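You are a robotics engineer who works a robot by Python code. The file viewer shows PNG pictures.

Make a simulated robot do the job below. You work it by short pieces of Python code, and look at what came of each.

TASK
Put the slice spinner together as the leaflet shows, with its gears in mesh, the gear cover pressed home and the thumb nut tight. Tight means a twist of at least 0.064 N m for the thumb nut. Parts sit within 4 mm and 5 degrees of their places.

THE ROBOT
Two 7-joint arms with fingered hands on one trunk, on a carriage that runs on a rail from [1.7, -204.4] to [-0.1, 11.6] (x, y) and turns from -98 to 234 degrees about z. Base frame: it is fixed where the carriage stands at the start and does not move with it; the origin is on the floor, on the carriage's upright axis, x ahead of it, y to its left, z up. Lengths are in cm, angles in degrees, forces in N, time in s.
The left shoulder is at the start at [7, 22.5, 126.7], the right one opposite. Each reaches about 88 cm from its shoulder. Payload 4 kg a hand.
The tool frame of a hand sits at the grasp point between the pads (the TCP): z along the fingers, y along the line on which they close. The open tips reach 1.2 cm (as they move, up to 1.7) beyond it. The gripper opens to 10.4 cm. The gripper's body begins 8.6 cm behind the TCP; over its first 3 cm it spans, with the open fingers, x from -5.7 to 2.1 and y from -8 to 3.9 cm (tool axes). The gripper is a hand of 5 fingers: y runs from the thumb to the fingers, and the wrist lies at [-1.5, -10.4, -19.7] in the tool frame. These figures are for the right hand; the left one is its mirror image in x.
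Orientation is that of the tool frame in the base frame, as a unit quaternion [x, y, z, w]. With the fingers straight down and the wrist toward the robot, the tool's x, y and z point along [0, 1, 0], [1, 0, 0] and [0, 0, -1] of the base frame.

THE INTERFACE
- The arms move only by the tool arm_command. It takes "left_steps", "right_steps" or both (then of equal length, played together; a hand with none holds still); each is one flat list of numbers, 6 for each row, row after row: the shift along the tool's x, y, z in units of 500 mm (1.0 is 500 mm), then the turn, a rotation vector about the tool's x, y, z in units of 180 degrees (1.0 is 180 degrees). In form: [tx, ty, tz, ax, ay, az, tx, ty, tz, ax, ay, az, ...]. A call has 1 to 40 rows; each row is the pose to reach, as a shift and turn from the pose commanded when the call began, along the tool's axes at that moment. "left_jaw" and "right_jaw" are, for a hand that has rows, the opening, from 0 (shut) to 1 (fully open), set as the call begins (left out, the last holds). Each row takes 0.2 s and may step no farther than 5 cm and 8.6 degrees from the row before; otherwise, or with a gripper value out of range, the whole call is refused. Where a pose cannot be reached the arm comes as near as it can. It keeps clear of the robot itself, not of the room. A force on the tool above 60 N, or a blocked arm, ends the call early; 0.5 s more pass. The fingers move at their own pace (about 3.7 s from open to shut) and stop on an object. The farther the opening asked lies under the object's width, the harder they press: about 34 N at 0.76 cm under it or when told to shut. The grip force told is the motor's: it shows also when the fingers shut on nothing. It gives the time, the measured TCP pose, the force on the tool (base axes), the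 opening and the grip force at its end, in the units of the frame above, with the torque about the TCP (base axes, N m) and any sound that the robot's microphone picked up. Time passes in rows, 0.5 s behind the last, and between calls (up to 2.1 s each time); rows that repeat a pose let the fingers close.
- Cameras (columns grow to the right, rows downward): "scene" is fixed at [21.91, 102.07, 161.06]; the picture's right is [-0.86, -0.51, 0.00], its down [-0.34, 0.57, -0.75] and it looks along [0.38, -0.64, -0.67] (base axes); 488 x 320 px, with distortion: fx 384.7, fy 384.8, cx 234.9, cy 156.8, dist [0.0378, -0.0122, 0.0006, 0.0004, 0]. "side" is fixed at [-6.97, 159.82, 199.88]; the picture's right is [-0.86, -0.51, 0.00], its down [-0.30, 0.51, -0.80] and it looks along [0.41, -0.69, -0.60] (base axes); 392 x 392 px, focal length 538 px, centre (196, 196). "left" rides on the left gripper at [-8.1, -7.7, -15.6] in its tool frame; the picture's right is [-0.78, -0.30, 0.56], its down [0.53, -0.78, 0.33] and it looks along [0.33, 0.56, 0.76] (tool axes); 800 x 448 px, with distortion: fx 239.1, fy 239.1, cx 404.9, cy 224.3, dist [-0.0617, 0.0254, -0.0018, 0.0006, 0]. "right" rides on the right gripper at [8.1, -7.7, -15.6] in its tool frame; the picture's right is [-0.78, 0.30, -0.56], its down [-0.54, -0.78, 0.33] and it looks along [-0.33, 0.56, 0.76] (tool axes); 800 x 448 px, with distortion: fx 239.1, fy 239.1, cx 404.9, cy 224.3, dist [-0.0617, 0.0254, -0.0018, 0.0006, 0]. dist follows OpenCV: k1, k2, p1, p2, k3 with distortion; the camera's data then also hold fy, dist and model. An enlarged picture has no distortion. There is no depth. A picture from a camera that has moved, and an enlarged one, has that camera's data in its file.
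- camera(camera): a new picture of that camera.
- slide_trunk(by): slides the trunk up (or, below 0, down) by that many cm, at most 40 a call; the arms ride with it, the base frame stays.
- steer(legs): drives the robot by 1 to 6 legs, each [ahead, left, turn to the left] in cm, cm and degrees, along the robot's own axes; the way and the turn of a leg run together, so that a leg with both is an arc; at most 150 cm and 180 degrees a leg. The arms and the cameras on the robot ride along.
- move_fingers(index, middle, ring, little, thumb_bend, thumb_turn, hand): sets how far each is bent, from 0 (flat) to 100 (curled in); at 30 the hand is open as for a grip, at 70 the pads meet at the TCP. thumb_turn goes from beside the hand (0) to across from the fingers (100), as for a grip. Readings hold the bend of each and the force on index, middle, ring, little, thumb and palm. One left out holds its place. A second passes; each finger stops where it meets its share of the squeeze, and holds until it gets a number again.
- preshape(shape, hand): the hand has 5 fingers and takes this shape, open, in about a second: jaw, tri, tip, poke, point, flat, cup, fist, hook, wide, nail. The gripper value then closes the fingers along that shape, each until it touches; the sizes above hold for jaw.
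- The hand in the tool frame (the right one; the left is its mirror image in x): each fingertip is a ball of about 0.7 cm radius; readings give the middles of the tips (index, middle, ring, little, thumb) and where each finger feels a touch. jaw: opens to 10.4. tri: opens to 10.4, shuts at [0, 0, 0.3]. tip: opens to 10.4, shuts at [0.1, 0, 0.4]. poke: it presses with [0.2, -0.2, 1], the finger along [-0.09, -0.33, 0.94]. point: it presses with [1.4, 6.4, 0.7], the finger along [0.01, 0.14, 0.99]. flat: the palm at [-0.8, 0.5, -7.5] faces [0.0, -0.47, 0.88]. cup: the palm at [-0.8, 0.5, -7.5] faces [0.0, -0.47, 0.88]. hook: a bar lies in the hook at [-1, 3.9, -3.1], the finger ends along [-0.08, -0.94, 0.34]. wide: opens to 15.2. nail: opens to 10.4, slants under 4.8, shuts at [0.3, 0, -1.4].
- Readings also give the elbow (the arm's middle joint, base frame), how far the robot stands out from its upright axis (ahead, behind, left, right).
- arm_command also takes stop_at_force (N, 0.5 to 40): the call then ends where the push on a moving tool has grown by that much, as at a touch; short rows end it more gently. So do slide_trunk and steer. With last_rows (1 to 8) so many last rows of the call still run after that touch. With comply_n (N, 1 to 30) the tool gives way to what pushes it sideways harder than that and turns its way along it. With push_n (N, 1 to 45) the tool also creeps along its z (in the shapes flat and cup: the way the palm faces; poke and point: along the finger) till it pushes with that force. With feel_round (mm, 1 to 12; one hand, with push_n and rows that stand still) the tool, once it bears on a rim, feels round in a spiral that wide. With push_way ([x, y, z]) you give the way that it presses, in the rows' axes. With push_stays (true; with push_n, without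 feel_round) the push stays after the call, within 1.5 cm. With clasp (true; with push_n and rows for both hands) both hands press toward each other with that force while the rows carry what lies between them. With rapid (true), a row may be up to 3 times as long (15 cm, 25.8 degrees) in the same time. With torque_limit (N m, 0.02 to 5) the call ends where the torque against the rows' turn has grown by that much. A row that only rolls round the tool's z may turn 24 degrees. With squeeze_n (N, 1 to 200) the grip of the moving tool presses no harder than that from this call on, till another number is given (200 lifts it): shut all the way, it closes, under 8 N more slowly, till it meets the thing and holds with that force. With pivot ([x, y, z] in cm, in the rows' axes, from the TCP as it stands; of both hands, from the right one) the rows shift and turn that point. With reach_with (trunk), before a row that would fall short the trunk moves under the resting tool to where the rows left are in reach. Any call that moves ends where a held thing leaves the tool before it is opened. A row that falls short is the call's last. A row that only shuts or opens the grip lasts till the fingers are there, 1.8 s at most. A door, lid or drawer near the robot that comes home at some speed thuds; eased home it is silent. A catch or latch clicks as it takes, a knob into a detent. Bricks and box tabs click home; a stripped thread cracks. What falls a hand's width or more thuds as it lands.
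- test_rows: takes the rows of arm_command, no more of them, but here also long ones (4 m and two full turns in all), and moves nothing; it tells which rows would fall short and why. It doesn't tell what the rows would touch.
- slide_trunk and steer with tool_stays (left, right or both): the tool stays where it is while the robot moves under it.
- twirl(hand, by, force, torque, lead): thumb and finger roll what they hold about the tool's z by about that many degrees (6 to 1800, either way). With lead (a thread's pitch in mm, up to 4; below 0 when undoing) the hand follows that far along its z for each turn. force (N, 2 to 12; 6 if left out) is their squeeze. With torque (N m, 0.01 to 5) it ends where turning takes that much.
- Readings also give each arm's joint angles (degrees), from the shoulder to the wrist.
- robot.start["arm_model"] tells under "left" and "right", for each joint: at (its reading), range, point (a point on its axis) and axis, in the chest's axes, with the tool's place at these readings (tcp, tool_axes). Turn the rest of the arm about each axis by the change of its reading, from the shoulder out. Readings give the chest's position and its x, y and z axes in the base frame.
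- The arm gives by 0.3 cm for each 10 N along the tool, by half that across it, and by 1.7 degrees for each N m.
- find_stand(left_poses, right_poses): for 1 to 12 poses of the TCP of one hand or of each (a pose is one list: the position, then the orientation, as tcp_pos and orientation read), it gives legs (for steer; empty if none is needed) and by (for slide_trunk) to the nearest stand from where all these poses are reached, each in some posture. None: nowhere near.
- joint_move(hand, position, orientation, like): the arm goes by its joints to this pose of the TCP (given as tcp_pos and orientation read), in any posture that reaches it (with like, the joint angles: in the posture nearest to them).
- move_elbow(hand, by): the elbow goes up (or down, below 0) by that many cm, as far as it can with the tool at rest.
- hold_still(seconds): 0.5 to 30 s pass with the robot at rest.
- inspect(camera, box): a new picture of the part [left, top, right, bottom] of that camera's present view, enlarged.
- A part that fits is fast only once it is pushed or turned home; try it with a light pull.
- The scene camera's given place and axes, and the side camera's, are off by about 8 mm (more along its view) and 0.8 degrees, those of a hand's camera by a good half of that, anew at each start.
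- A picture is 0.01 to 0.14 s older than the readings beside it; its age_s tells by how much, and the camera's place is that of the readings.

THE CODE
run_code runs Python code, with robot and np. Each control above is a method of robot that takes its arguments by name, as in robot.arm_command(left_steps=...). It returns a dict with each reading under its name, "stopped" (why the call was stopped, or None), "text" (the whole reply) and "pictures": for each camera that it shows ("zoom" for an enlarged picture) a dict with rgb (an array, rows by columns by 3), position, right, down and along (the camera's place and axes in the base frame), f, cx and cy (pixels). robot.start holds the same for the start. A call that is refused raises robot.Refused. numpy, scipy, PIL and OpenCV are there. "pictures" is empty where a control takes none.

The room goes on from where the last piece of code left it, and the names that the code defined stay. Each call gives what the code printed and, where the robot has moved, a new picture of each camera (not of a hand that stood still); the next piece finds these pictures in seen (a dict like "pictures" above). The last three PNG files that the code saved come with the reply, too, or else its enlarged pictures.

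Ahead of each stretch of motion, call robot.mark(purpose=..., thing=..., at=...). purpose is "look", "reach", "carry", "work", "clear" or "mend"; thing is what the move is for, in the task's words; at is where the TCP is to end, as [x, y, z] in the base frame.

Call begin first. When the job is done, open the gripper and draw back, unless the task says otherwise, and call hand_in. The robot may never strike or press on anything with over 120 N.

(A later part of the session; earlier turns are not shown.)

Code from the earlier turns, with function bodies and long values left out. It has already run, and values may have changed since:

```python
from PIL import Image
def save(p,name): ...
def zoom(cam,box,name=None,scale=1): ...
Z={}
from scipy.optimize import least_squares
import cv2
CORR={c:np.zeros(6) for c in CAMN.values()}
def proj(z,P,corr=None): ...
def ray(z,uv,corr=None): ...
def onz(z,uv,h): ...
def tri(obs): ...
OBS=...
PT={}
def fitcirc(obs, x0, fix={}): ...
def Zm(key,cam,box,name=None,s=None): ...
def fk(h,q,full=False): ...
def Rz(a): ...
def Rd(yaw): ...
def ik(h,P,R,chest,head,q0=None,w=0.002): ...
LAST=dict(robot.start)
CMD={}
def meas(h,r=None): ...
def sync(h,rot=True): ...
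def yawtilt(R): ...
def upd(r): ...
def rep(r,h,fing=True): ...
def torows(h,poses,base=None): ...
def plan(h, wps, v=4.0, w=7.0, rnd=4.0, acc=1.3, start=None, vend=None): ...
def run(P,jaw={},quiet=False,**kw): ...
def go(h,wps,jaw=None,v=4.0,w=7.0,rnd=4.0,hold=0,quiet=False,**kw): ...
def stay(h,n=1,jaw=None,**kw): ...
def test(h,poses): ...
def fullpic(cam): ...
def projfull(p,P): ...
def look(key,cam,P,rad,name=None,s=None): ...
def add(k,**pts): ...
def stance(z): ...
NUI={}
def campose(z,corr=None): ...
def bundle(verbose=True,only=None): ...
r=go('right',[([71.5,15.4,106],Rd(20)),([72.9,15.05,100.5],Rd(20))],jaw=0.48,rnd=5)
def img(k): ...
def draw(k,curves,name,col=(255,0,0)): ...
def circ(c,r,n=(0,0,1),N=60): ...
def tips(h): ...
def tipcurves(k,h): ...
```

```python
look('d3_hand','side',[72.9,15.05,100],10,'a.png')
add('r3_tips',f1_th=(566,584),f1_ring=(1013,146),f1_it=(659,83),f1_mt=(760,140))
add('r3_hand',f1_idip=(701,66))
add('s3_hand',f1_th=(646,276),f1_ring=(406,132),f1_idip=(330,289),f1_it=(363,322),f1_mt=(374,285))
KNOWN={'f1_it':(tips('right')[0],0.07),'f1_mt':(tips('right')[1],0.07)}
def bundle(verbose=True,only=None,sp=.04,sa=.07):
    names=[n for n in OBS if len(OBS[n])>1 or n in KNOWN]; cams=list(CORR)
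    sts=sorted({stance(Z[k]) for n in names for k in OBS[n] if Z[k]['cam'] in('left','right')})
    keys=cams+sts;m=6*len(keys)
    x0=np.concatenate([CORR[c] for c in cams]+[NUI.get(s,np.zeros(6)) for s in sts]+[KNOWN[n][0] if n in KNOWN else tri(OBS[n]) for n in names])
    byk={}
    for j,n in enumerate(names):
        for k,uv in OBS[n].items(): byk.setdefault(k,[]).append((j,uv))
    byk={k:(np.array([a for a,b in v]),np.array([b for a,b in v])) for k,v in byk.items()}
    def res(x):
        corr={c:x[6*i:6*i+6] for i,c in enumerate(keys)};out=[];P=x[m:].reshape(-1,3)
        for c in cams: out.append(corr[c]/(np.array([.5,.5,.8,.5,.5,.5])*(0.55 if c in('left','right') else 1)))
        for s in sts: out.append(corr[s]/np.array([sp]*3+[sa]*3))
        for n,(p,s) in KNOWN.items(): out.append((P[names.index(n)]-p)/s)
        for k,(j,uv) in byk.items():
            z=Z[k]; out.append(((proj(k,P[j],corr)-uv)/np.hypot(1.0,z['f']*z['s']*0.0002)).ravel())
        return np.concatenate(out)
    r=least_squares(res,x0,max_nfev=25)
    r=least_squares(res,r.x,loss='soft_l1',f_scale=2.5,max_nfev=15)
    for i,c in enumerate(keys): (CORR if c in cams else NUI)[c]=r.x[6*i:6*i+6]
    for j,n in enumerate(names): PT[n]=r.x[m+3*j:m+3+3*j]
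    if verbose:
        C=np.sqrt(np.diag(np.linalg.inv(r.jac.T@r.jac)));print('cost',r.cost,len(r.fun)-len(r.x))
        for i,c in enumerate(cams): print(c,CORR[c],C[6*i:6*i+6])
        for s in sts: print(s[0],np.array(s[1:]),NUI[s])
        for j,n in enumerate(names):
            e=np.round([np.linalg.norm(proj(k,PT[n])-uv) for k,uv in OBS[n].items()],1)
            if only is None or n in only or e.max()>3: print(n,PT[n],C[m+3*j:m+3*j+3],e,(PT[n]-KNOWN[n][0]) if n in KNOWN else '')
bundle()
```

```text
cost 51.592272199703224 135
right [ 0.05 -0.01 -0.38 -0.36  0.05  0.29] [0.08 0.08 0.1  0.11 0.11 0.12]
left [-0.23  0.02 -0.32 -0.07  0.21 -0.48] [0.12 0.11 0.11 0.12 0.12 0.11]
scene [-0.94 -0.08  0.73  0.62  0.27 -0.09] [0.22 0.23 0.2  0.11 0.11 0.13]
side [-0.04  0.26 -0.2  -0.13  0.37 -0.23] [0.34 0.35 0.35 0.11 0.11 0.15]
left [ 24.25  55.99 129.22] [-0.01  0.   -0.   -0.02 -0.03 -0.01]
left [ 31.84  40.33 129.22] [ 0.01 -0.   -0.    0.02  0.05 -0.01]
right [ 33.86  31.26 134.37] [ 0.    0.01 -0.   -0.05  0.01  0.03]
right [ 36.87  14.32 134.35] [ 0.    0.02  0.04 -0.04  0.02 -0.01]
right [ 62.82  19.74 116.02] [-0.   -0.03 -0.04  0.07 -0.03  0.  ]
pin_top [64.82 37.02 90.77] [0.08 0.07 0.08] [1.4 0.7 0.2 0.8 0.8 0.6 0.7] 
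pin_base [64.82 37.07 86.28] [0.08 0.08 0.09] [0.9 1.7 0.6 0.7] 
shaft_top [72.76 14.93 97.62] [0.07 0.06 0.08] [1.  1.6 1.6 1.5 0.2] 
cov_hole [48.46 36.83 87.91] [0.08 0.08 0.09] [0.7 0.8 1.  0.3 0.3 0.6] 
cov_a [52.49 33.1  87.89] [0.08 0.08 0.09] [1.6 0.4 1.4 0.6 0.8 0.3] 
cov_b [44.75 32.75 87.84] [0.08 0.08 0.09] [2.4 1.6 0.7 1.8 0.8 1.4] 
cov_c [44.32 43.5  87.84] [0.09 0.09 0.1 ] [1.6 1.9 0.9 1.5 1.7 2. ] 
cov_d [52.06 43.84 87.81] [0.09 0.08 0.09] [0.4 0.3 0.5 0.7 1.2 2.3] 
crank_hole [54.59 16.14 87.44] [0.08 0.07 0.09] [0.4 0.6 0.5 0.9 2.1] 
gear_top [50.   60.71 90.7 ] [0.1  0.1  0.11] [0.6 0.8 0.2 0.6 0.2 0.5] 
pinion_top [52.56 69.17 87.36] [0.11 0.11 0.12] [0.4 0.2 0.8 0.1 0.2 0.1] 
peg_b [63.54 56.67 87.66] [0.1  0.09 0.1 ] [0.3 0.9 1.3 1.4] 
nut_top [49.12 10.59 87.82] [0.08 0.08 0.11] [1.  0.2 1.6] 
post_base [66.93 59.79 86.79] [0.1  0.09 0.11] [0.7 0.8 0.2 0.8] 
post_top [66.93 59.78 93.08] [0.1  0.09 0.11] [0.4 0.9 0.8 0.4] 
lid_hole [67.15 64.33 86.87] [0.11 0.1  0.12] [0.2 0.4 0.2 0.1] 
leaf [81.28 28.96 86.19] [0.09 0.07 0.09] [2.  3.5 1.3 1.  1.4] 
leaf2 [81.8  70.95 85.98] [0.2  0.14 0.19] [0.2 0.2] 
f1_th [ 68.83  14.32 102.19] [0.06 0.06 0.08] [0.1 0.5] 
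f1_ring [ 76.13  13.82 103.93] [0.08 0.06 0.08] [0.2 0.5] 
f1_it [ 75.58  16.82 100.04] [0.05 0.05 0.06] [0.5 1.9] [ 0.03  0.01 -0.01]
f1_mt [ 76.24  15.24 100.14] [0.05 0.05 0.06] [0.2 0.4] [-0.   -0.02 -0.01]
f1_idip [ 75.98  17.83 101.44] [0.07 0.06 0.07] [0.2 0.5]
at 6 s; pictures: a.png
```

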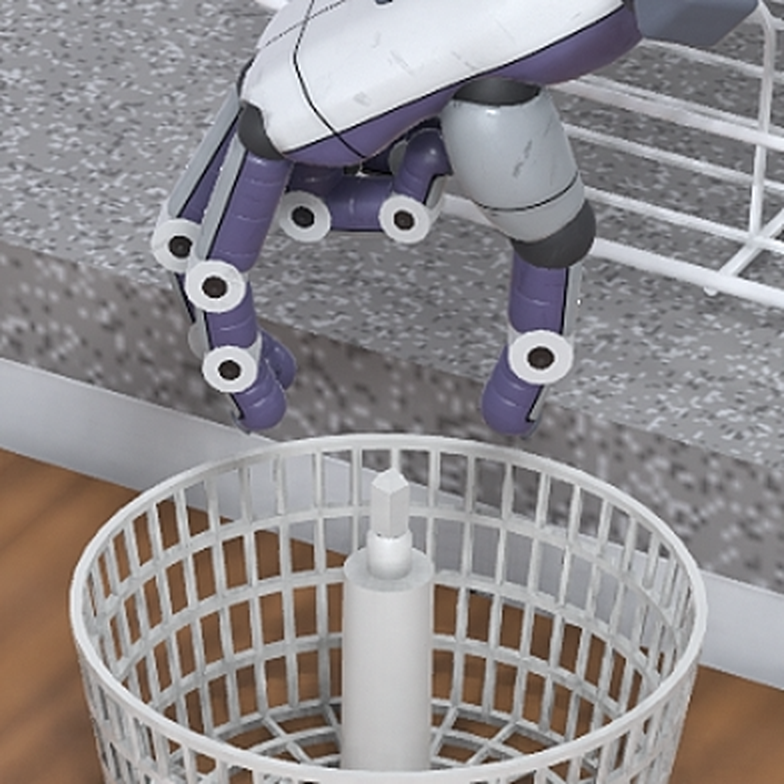

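```python
add('d3_hand',f1_th=(541,357),f1_ring=(303,216),f1_idip=(229,370),f1_it=(261,405),shaft_top=(390,479))
bundle(only=['shaft_top','pin_top'])
print('column top',fitcirc({'r3_tips':[(386,375),(410,321),(450,308),(410,438),(460,465),(505,447)],'r_basket':[(592,280),(606,254),(660,300),(640,321),(608,308)],'l_basket':[(516,212),(540,229),(580,212),(612,175),(600,161)],'s_basket':[(442,203),(526,203),(484,227),(460,222),(510,221)]},[73,15,95,1]))
G=np.array([72.8,14.93,93.3])
r=go('right',[(G,Rd(20))],jaw=0.34,v=2.5)
r=stay('right',1,jaw=0.0,squeeze_n=16)
look('r4_hand','right',G,6,'a.png');look('s4_hand','scene',G,10,'b.png')
```

```text
cost 53.406604565693115 145
right [ 0.05 -0.01 -0.42 -0.36  0.06  0.3 ] [0.08 0.08 0.1  0.11 0.11 0.12]
left [-0.25  0.02 -0.35 -0.07  0.21 -0.47] [0.12 0.11 0.11 0.12 0.12 0.11]
scene [-0.95 -0.13  0.71  0.6   0.28 -0.11] [0.22 0.22 0.2  0.11 0.11 0.13]
side [-0.05  0.32 -0.23 -0.1   0.38 -0.22] [0.34 0.35 0.34 0.11 0.11 0.14]
left [ 24.25  55.99 129.22] [-0.01  0.   -0.   -0.02 -0.03 -0.01]
left [ 31.84  40.33 129.22] [ 0.01 -0.   -0.    0.02  0.05 -0.01]
right [ 33.86  31.26 134.37] [ 0.    0.01 -0.   -0.05  0.01  0.02]
right [ 36.87  14.32 134.35] [ 0.    0.02  0.04 -0.05  0.02 -0.01]
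right [ 62.82  19.74 116.02] [-0.   -0.03 -0.05  0.07 -0.03  0.  ]
pin_top [64.8  37.02 90.81] [0.08 0.07 0.08] [1.4 0.7 0.2 0.9 0.8 0.6 0.7] 
shaft_top [72.74 14.93 97.64] [0.06 0.06 0.07] [1.1 1.7 1.7 0.9 0.2 1.2] 
leaf [81.25 28.96 86.22] [0.08 0.07 0.09] [2.1 3.5 1.  1.5 1.4] 
column top (array([72.87, 14.83, 94.81,  1.19]), np.float64(0.099))
t 7.5 stop: None | right [72.73 14.84 93.43] (np.float64(20.11), array([-0.23, -0.12])) F [0.0, -0.2, -0.5] M [0.0, 0.0, 0.0] gap 3.6 grip 0.1
  ff [0.1, 0.1, 0.0, 0.2, 0.0, 0.1] bend [56.0, 56.0, 95.0, 96.0, 56.0, 100.0] tips [[0.89, 2.47, 0.4], [-0.88, 2.5, 0.36], [-2.56, -0.62, -5.5], [-3.59, -0.76, -6.14], [0.04, -2.56, 0.27]] 
  q [79.9, 20.7, -96.9, 64.3, -121.3, 48.3, -132.3] elbow [44.25, -14.43, 120.73] chest [-0.19, 11.1, 126.73]
  extra {"right joints allow a turn about the tool's z of": [80.0, -20.0]}
t 9.3 stop: None | right [72.73 14.84 93.39] (np.float64(20.11), array([-0.23, -0.12])) F [-0.5, -0.7, 0.4] M [0.01, -0.02, 0.03] gap 1.73 grip 11.0
  ff [3.8, 6.0, 0.0, 0.1, 10.0, 0.1] bend [64.0, 65.0, 98.0, 99.0, 63.0, 100.0] tips [[0.92, 1.57, 0.33], [-0.85, 1.38, 0.41], [-2.51, -0.75, -6.02], [-3.6, -0.69, -6.67], [0.14, -1.64, 0.25]] 
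  q [79.8, 20.7, -96.9, 64.4, -121.4, 48.3, -132.2] elbow [44.25, -14.43, 120.73] chest [-0.17, 11.11, 126.73]
  extra {'left_mean force': [0.2, -0.12, 0.1], 'right_mean force': [0.14, 0.1, 0.12], 'right_touch': [[0.62, 1.1, 0.46], [-0.61, 1.03, 0.36], None, None, [0.19, -1.12, 0.25]], "right joints allow a turn about the tool's z of": [80.0, -20.0]}
at 9 s; pictures: scene, right, side, a.png, b.png
```

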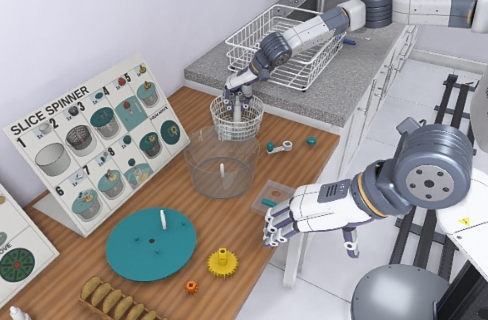

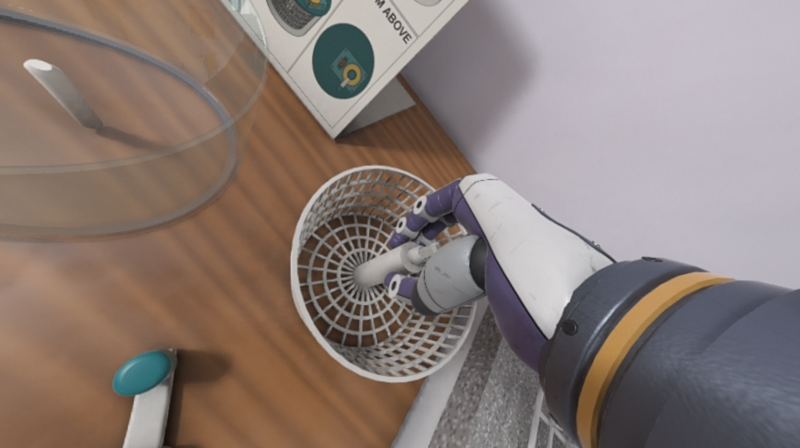

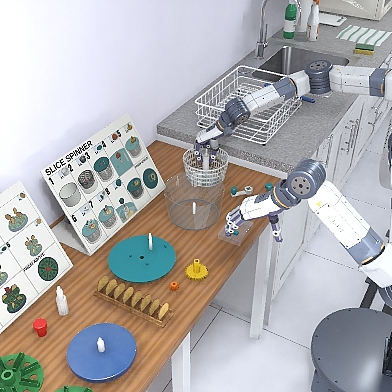

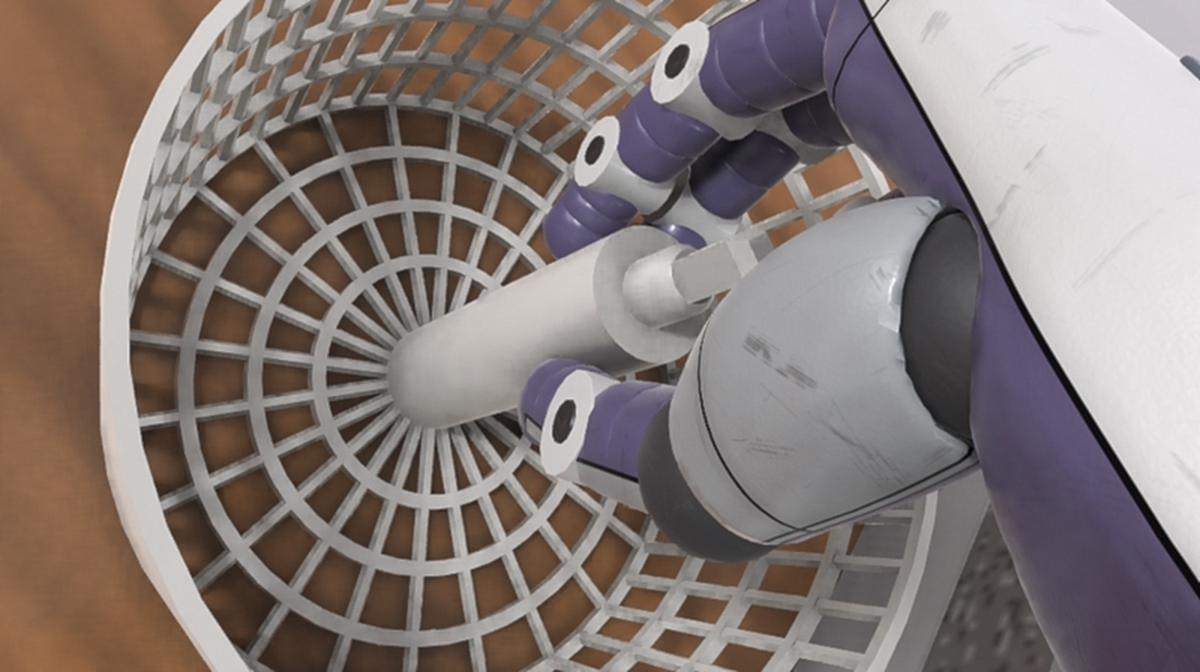

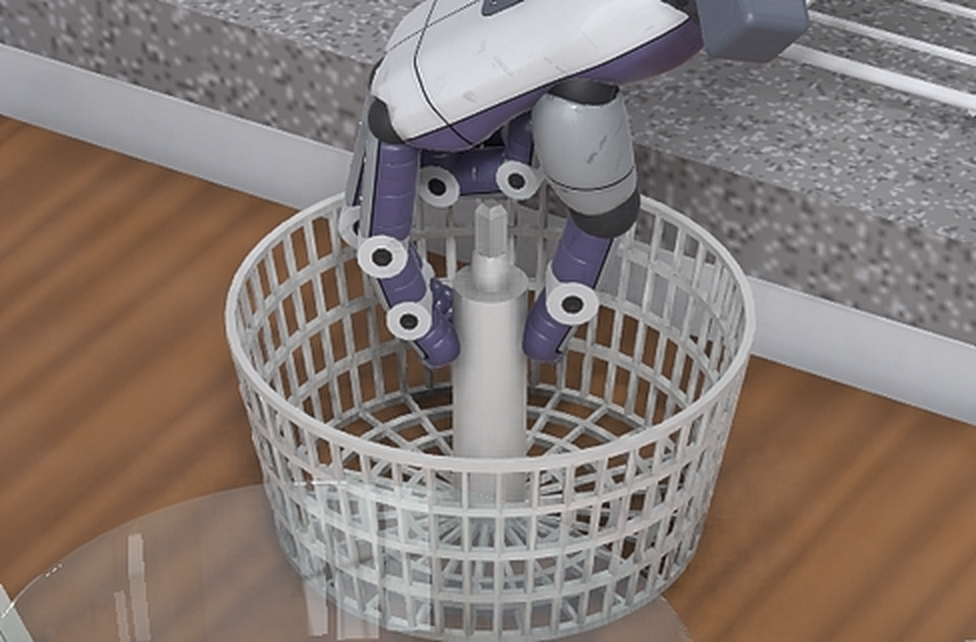

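```python
robot.mark(purpose='carry',thing='basket',at=[64.82,37.05,95])
B=np.array([64.87,37.12])
r=go('right',[([72.8,14.93,107],Rd(20)),([*B,107],Rd(30)),([*B,100],Rd(30))],v=3.0,rnd=3.5,hold=2)
p,R=meas('right')
look('r5','right',p+[0,0,-4],9,'a.png');look('s5','scene',p+[0,0,-5],9.5,'b.png');look('l5','left',p+[0,0,-5],9.5,'c.png')
```

```text
t 13.2 stop: None | right [ 64.92  37.07 100.  ] (np.float64(30.0), array([-0.06, -0.1 ])) F [0.8, 0.5, -1.3] M [0.03, 0.0, 0.01] gap 1.55 grip 15.6
  ff [6.3, 9.6, 0.0, 0.0, 14.7, 0.1] bend [64.0, 65.0, 100.0, 100.0, 64.0, 100.0] tips [[0.83, 1.55, 0.33], [-0.85, 1.38, 0.41], [-2.55, -0.37, -6.58], [-3.69, -0.46, -7.1], [0.01, -1.56, 0.32]] 
  q [85.3, -7.2, -96.0, 49.8, -116.5, 55.1, -132.8] elbow [42.49, 1.81, 123.63] chest [-0.16, 11.1, 126.73]
  extra {'left_mean force': [0.0, -0.44, -0.03], 'right_mean force': [0.16, 0.0, -1.35], 'right_touch': [[0.58, 1.18, 0.39], [-0.7, 0.93, 0.37], None, None, [-0.02, -1.12, 0.28]], "right joints allow a turn about the tool's z of": [30.0, -20.0]}
at 13 s; pictures: scene, right, side, a.png, b.png, c.png
```

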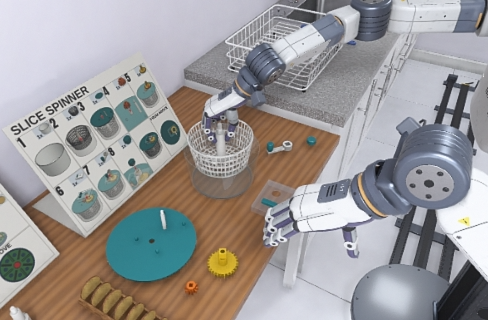

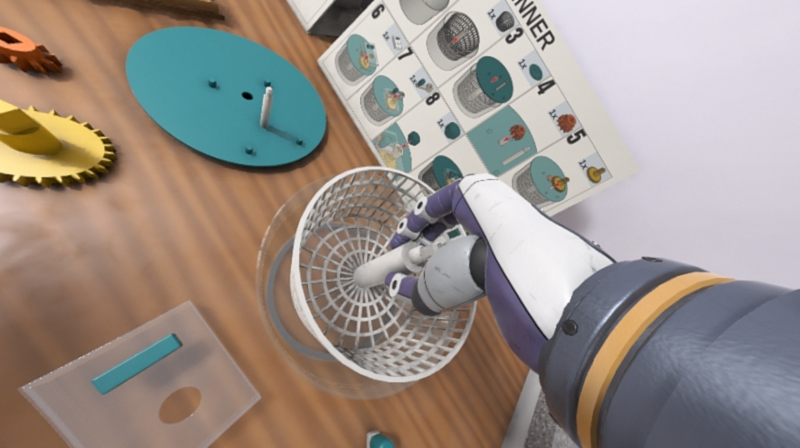

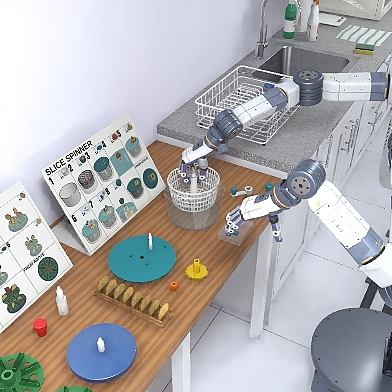

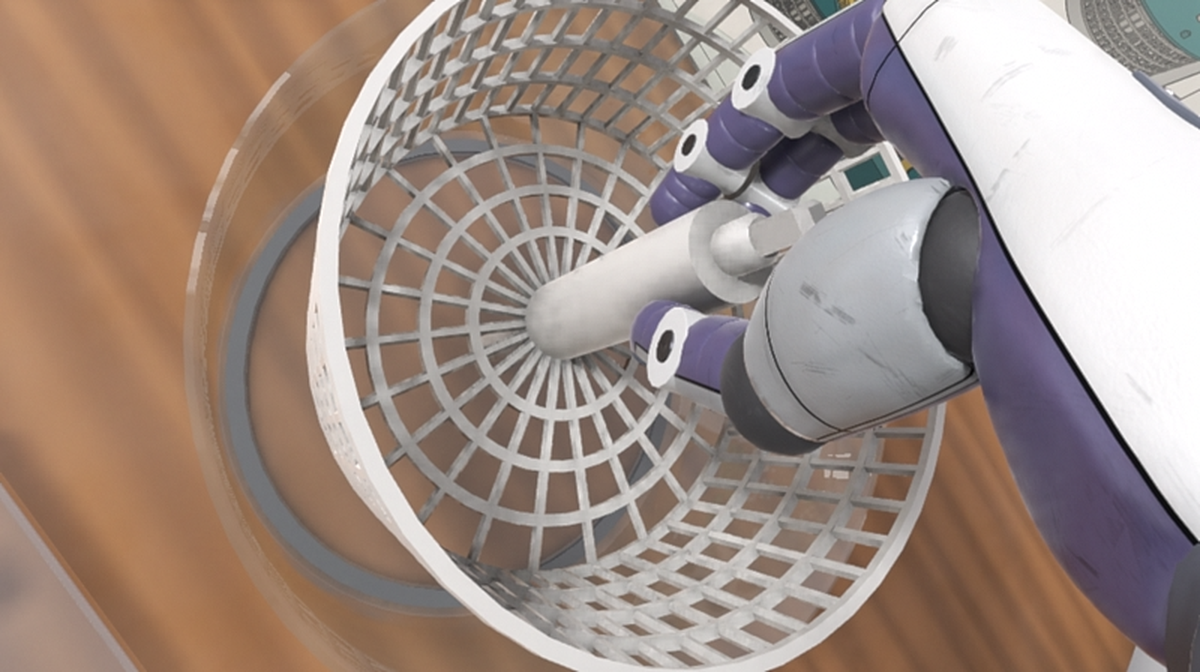

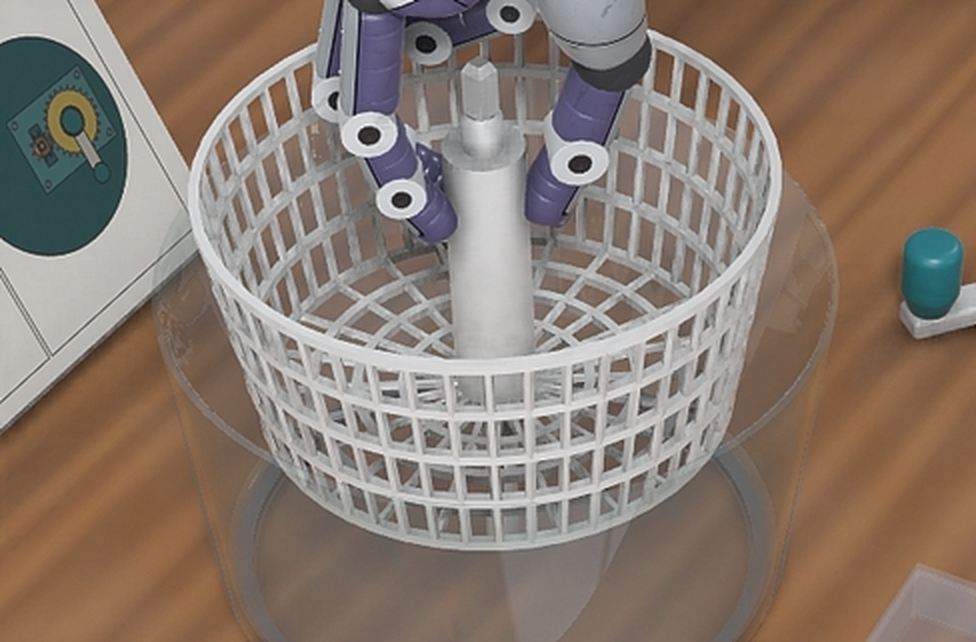

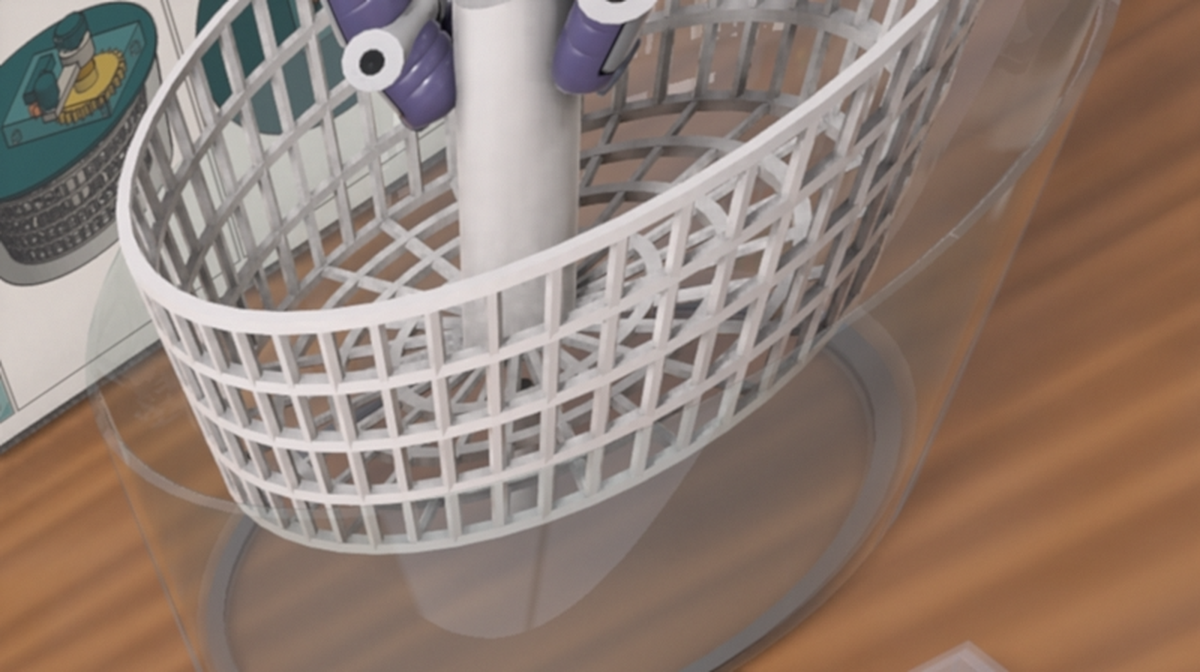

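```python
look('r5_lid','right',[67,61.5,88],7,'a.png');look('r5_cov','right',[48.5,38.5,87.8],7,'b.png');look('l5b','left',p+[0,0,2],5,'c.png')
```

```text
at 13 s; pictures: a.png, b.png, c.png
```

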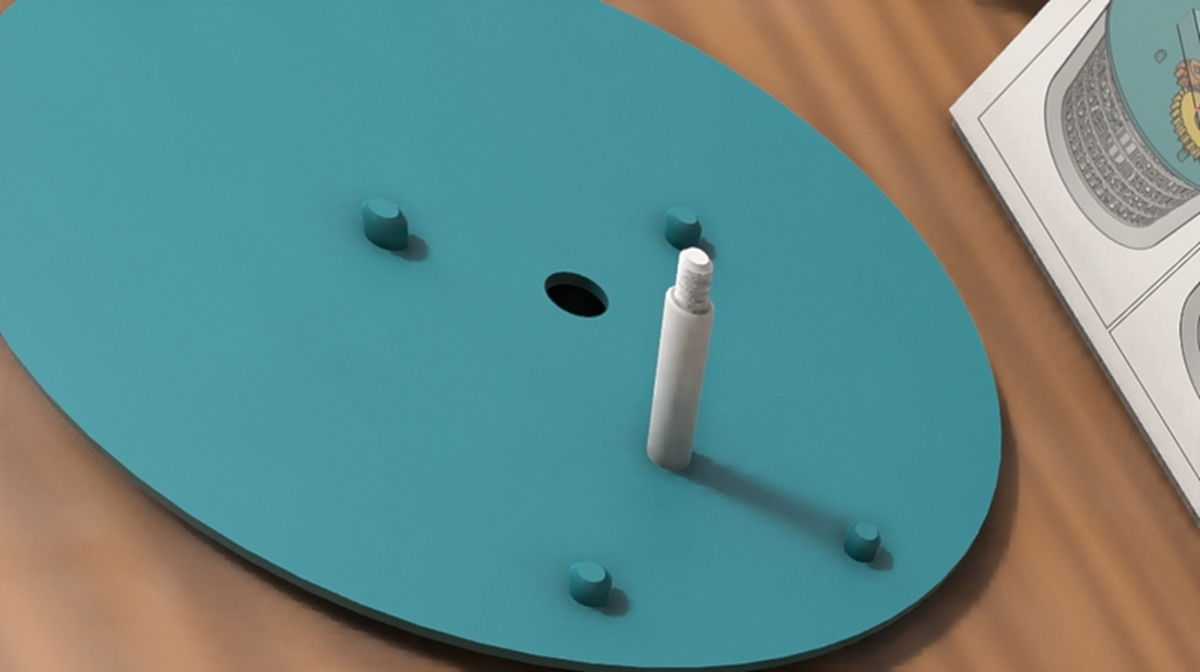

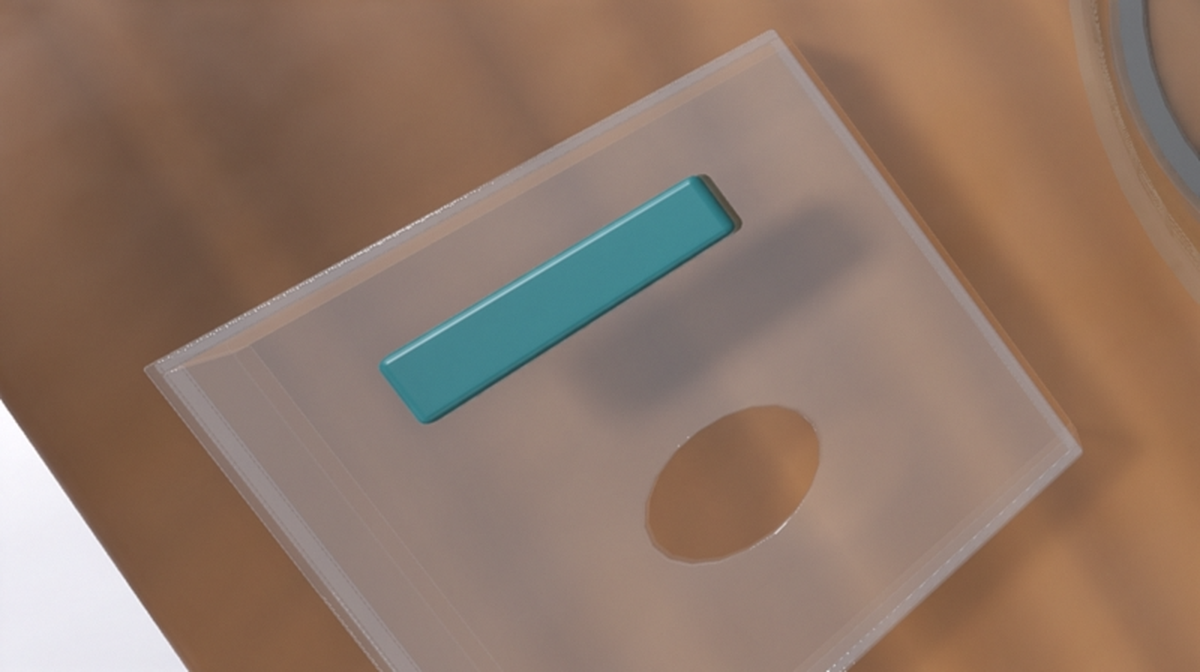

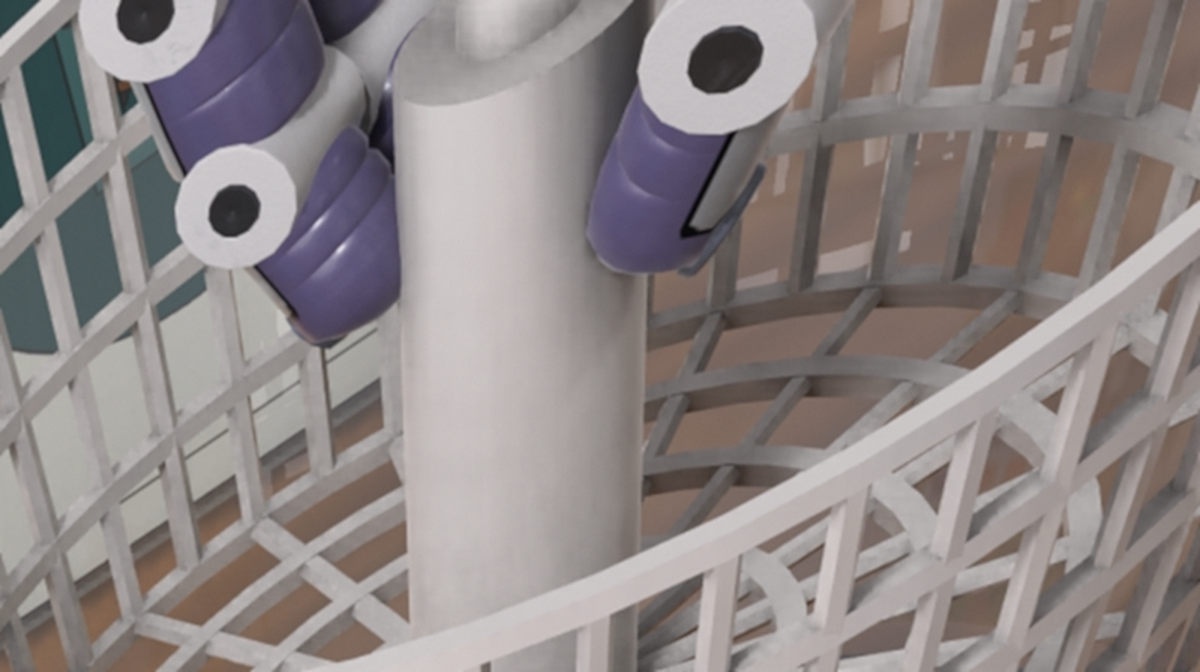

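```python
add('r5_lid',post_top=(696,257),lid_hole=(577,294),peg_b=(590,571),leaf2=(949,110),post_base=(669,455),peg_a=(864,530),peg_c=(383,208),peg_d=(683,214))
add('r_lid',peg_a=(860,264));add('s_lid',peg_c=(522,357),peg_d=(371,266));add('d_lid',peg_c=(442,418),peg_d=(276,340))
add('r5_cov',cov_a=(1083,451),cov_c=(144,370),cov_d=(774,29),cov_hole=(734,483))
add('r5',f2_th=(664,345),f2_idip=(689,145),f2_ipip=(751,78));add('s5',f2_th=(580,163),f2_idip=(401,200),f2_ipip=(369,135));add('l5b',f2_th=(726,59),f2_idip=(234,210),f2_ipip=(145,14))
bundle(only=['pin_top','pin_base','post_top','post_base','lid_hole','peg_a','peg_b','peg_c','peg_d','cov_a','cov_b','cov_c','cov_d'])
print('foot',fitcirc({'r_bowl':[(413,420),(600,308),(890,505),(720,630),(500,565)],'l_bowl':[(454,500),(715,277),(868,410),(615,640)],'s_bowl':[(257,440),(706,440),(482,281),(482,594)],'r5':[(225,380),(245,280),(300,196),(270,520),(370,595),(440,610)]},[65,37,86,8]))
print('bowl rim',fitcirc({'r_bowl':[(237,200),(470,42),(350,60),(960,355),(275,295)],'l_bowl':[(296,400),(700,36),(875,190)],'s_bowl':[(187,230),(767,215),(257,100)],'r5':[(184,340),(197,232),(233,148),(287,72),(205,465)]},[65,37,96,9]))
print('basket bottom',fitcirc({'s5':[(500,550),(400,536),(320,495),(600,536),(680,495)],'l5':[(380,555),(300,543),(500,538),(600,500),(700,443),(790,372)]},[65,37,92.4,7.1]))
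print('basket bottom',fitcirc({'s5':[(500,550),(400,536),(320,495),(600,536),(680,495)],'l5':[(380,555),(300,543),(500,538),(600,500),(700,443),(790,372)]},[65,37,92.4,7.1],{2:92.4}))
for zz in (92.6,92.8):
  print('ring3',fitcirc({'r5':[(373,310),(378,283),(535,149),(450,178),(539,519),(440,472),(381,372),(620,508)]},[65,37,92.7,5],{2:zz}))
  print('ring1',fitcirc({'r5':[(473,320),(556,231),(560,415),(498,258),(500,386),(610,405)]},[65,37,92.7,2],{2:zz}))
print('ring on table',fitcirc({'r4_hand':[(186,380),(400,150),(420,637),(270,204),(260,558),(540,621)]},[73,15,86.1,5],{2:86.1}))
print('col top',fitcirc({'r5':[(689,245),(722,201),(745,303),(700,280),(698,213)],'s5':[(440,146),(526,146),(483,171),(460,167),(508,165)],'l5b':[(392,75),(430,106),(500,92),(580,50),(410,35)]},[65,37,101.4,1.15]))
```

```text
cost 71.35088135817628 179
right [ 0.07  0.05 -0.55 -0.36  0.04  0.36] [0.07 0.07 0.08 0.1  0.09 0.1 ]
left [-0.32  0.12 -0.44 -0.11  0.11 -0.43] [0.11 0.1  0.1  0.11 0.11 0.1 ]
scene [-0.88 -0.19  0.45  0.54  0.25 -0.08] [0.2  0.19 0.16 0.1  0.11 0.11]
side [ 0.11  0.23 -0.54 -0.14  0.33 -0.16] [0.32 0.32 0.28 0.1  0.1  0.12]
left [ 24.19  56.12 129.38] [-0.01  0.01  0.04 -0.09 -0.07  0.01]
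left [ 24.25  55.99 129.22] [-0.02 -0.   -0.02  0.01 -0.02 -0.02]
left [ 31.84  40.33 129.22] [ 0.02 -0.01 -0.02  0.06  0.1  -0.02]
right [ 33.86  31.26 134.37] [-0.01 -0.01 -0.01  0.   -0.03  0.02]
right [ 36.87  14.32 134.35] [ 0.01  0.02  0.03 -0.05 -0.   -0.02]
right [ 54.13  40.18 115.46] [ 0.03  0.05 -0.01 -0.09  0.08  0.02]
right [ 62.82  19.74 116.02] [-0.02 -0.07 -0.02  0.12 -0.04  0.01]
pin_top [64.74 37.1  90.84] [0.07 0.06 0.08] [1.1 0.7 0.3 1.  0.8 0.5 0.6] 
pin_base [64.75 37.15 86.33] [0.08 0.07 0.08] [1.  1.8 0.4 0.8] 
cov_a [52.41 33.19 87.93] [0.07 0.07 0.08] [1.3 0.5 2.2 1.  1.1 0.5 1.2] 
cov_b [44.64 32.84 87.9 ] [0.07 0.07 0.09] [2.6 1.5 0.9 1.8 0.6 1.4] 
cov_c [44.2  43.59 87.93] [0.07 0.07 0.09] [2.  1.7 1.4 2.1 1.6 2.2 0.9] 
cov_d [51.98 43.93 87.87] [0.07 0.07 0.08] [1.  0.3 0.2 0.9 1.  2.4 1.1] 
peg_b [63.48 56.79 87.75] [0.08 0.07 0.09] [0.3 0.9 1.2 1.4 0.3] 
post_base [66.88 59.9  86.88] [0.08 0.08 0.09] [0.9 0.3 0.7 0.7 0.9] 
post_top [66.85 59.89 93.18] [0.08 0.07 0.09] [0.6 1.1 0.6 0.3 0.2] 
lid_hole [67.09 64.45 86.94] [0.09 0.08 0.1 ] [0.2 0.6 0.6 0.4 0.6] 
leaf [81.24 29.02 86.23] [0.08 0.07 0.09] [2.1 3.6 0.9 1.6 1.3] 
peg_a [69.95 56.57 87.65] [0.12 0.12 0.16] [0.4 0.3] 
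peg_c [63.91 66.18 87.74] [0.09 0.08 0.1 ] [0.1 0.5 0.8] 
peg_d [70.33 65.92 87.74] [0.09 0.08 0.1 ] [0.5 1.3 1.1] 
foot (array([64.75, 37.1 , 85.98,  8.29]), np.float64(0.198))
bowl rim (array([64.74, 37.13, 96.82,  9.95]), np.float64(0.063))
basket bottom (array([64.3 , 37.66, 93.15,  6.97]), np.float64(0.094))
basket bottom (array([64.61, 37.38, 92.4 ,  6.68]), np.float64(0.215))
ring3 (array([65.06, 37.  , 92.6 ,  5.67]), np.float64(0.108))
ring1 (array([65.05, 37.  , 92.6 ,  2.88]), np.float64(0.076))
ring3 (array([64.97, 37.02, 92.8 ,  5.62]), np.float64(0.108))
ring1 (array([64.95, 37.03, 92.8 ,  2.85]), np.float64(0.076))
ring on table (array([73.07, 14.71, 86.1 ,  5.77]), np.float64(0.167))
col top (array([ 65.08,  37.16, 101.54,   1.2 ]), np.float64(0.029))
at 13 s; pictures: none, as the robot has not moved
```

```python
def rect(k,c,half,px=600,R=None):
    # top view on plane through c ; picture: up=+x, left=+y
    g=(np.arange(px)+.5)/px*2*half-half
    X,Y=np.meshgrid(-g,-g,indexing='ij');L=np.stack([X,Y,0*X],-1)
    if R is not None: L=L@R.T
    z=Z[k];uv=(proj(k,np.array(c)+L)/z['s']-.5).astype(np.float32)
    return cv2.remap(z['rgb'],uv[...,0],uv[...,1],cv2.INTER_CUBIC)
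def rectc(k,c,half,rs=(),px=600,R=None):
    im=rect(k,c,half,px,R).copy();m=int((px/2-.5)*16)
    for r_ in rs: cv2.circle(im,(m,m),int(r_/half*px/2*16),(255,0,0),1,cv2.LINE_AA,4)
    cv2.circle(im,(m,m),24,(255,0,0),-1,cv2.LINE_AA,4);return im
Image.fromarray(np.hstack([rectc('r3_hand',[72.85,14.85,86.15],7.5,(1.2,2.85,5.65)),rectc('r4_hand',[72.85,14.85,86.15],7.5,(1.2,2.85,5.65)),rectc('r5',[64.95,37.03,92.8],7.5,(1.2,2.85,5.65))])).save('a.png')
cv=[circ([64.95,37.03,92.5],7.1),circ([65.05,37.14,100.4],8.45),circ([65.08,37.16,101.54],1.2),circ([64.95,37.03,92.8],1.2),circ([64.75,37.12,96.82],9.95),[[64.75,37.12,90.84]]]
draw('s5',cv,'b.png');draw('l5',cv,'c.png')
```

```text
at 13 s; pictures: a.png, b.png, c.png
```

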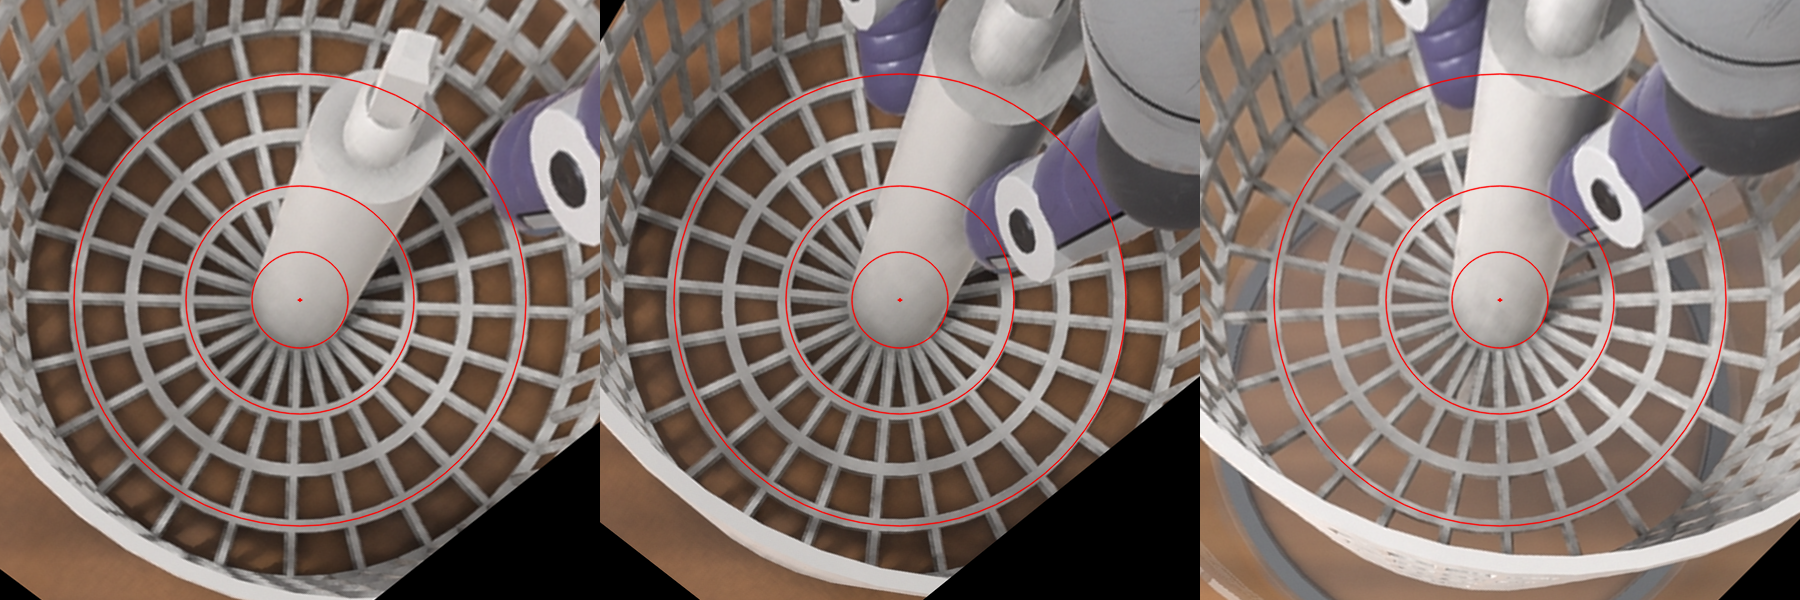

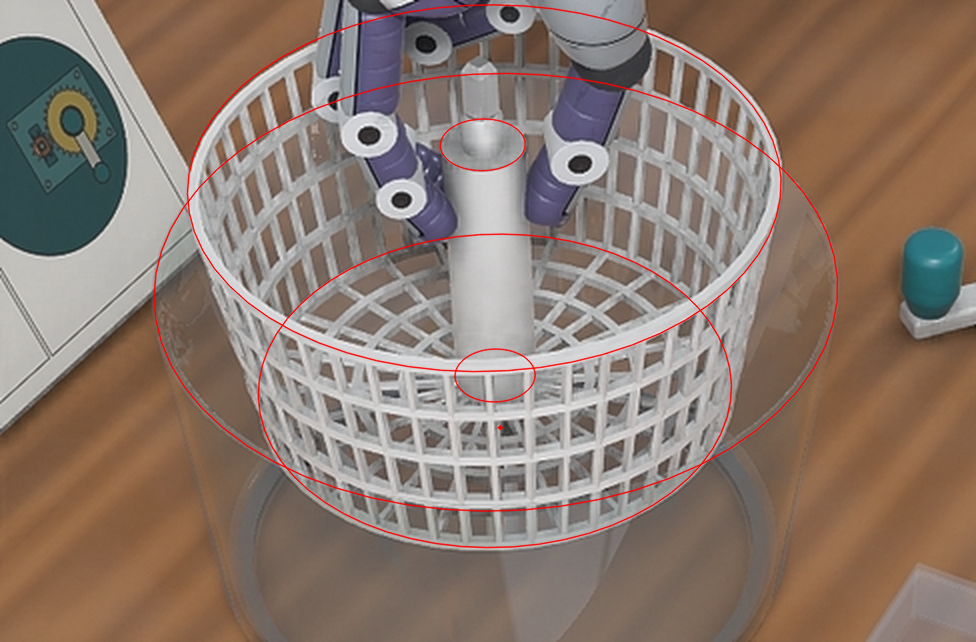

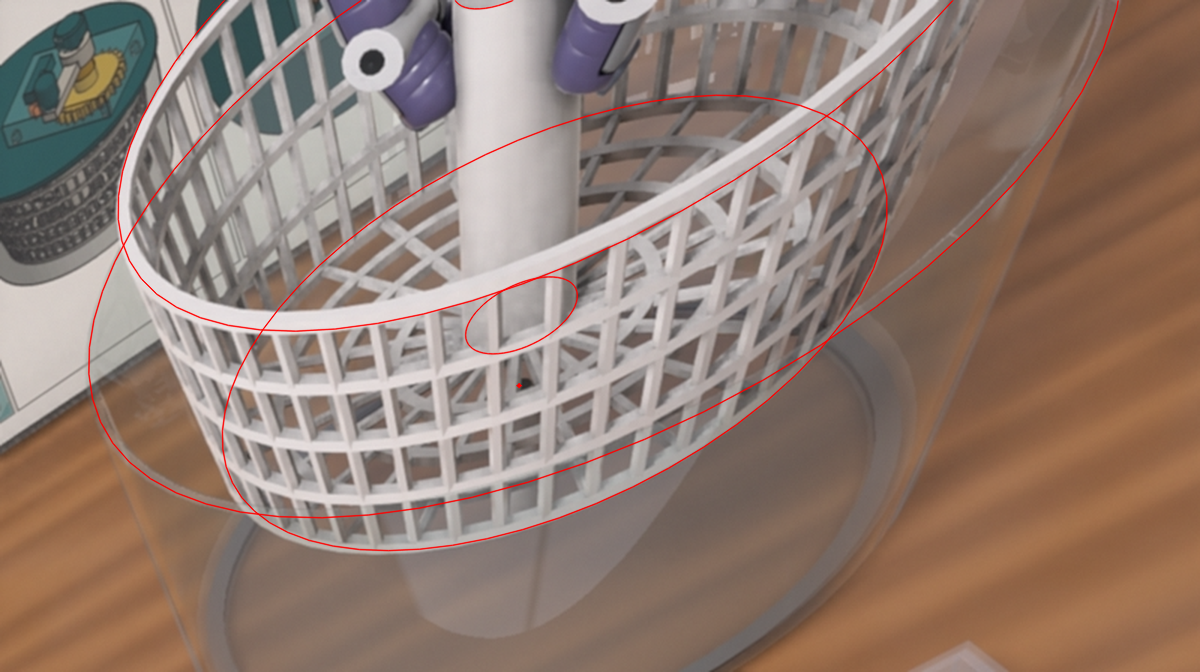

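```python
c=CMD['right'][0].copy()
a=c+[-0.2,0.07,0];b=a+[-0.1,-0.08,0]
P=[([*a[:2],99.5],Rd(30)),([*a[:2],99.0],Rd(30))]+[([*a[:2],z],Rd(30)) for z in (98.6,98.25,97.9,97.5)]+[([*(a+(b-a)*min(1,(97.5-z)/2))[:2],z],Rd(30)) for z in np.arange(97.1,93.6,-0.35)]
r=run({'right':P},stop_at_force=3)
p,R=meas('right')
look('r6','right',p+[0,0,-4],9,'a.png');look('s6','scene',p+[0,0,-3],9.5,'b.png');look('l6','left',p+[0,0,-3],9.5,'c.png')
```

```text
t 17.1 stop: stopped in row 16 (right hand): the force on the tool changed by as much as was asked; the commanded pose now lies on the row's line, as far along as the tool got | right [64.62 37.02 94.41] (np.float64(30.0), array([-0.06, -0.1 ])) F [0.2, 0.0, -0.8] M [0.01, -0.01, 0.03] gap 1.55 grip 15.8
  ff [5.7, 10.0, 0.0, 0.0, 14.5, 0.1] bend [65.0, 65.0, 100.0, 100.0, 64.0, 100.0] tips [[0.9, 1.43, 0.3], [-0.85, 1.38, 0.41], [-2.55, -0.37, -6.58], [-3.69, -0.46, -7.1], [-0.1, -1.63, 0.32]] 
  q [78.4, -8.4, -94.2, 46.5, -123.3, 52.2, -132.9] elbow [41.78, 2.59, 119.9] chest [-0.06, 11.0, 126.85]
  extra {'right_touch': [[0.63, 1.09, 0.3], [-0.67, 1.04, 0.43], None, None, [-0.06, -1.03, 0.32]], "right joints allow a turn about the tool's z of": [30.0, -20.0], 'stopped in row 16 (right hand)': "the force on the tool changed by as much as was asked; the commanded pose now lies on the row's line, as far along as the tool got"}
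at 17 s; pictures: scene, right, side, a.png, b.png, c.png
```

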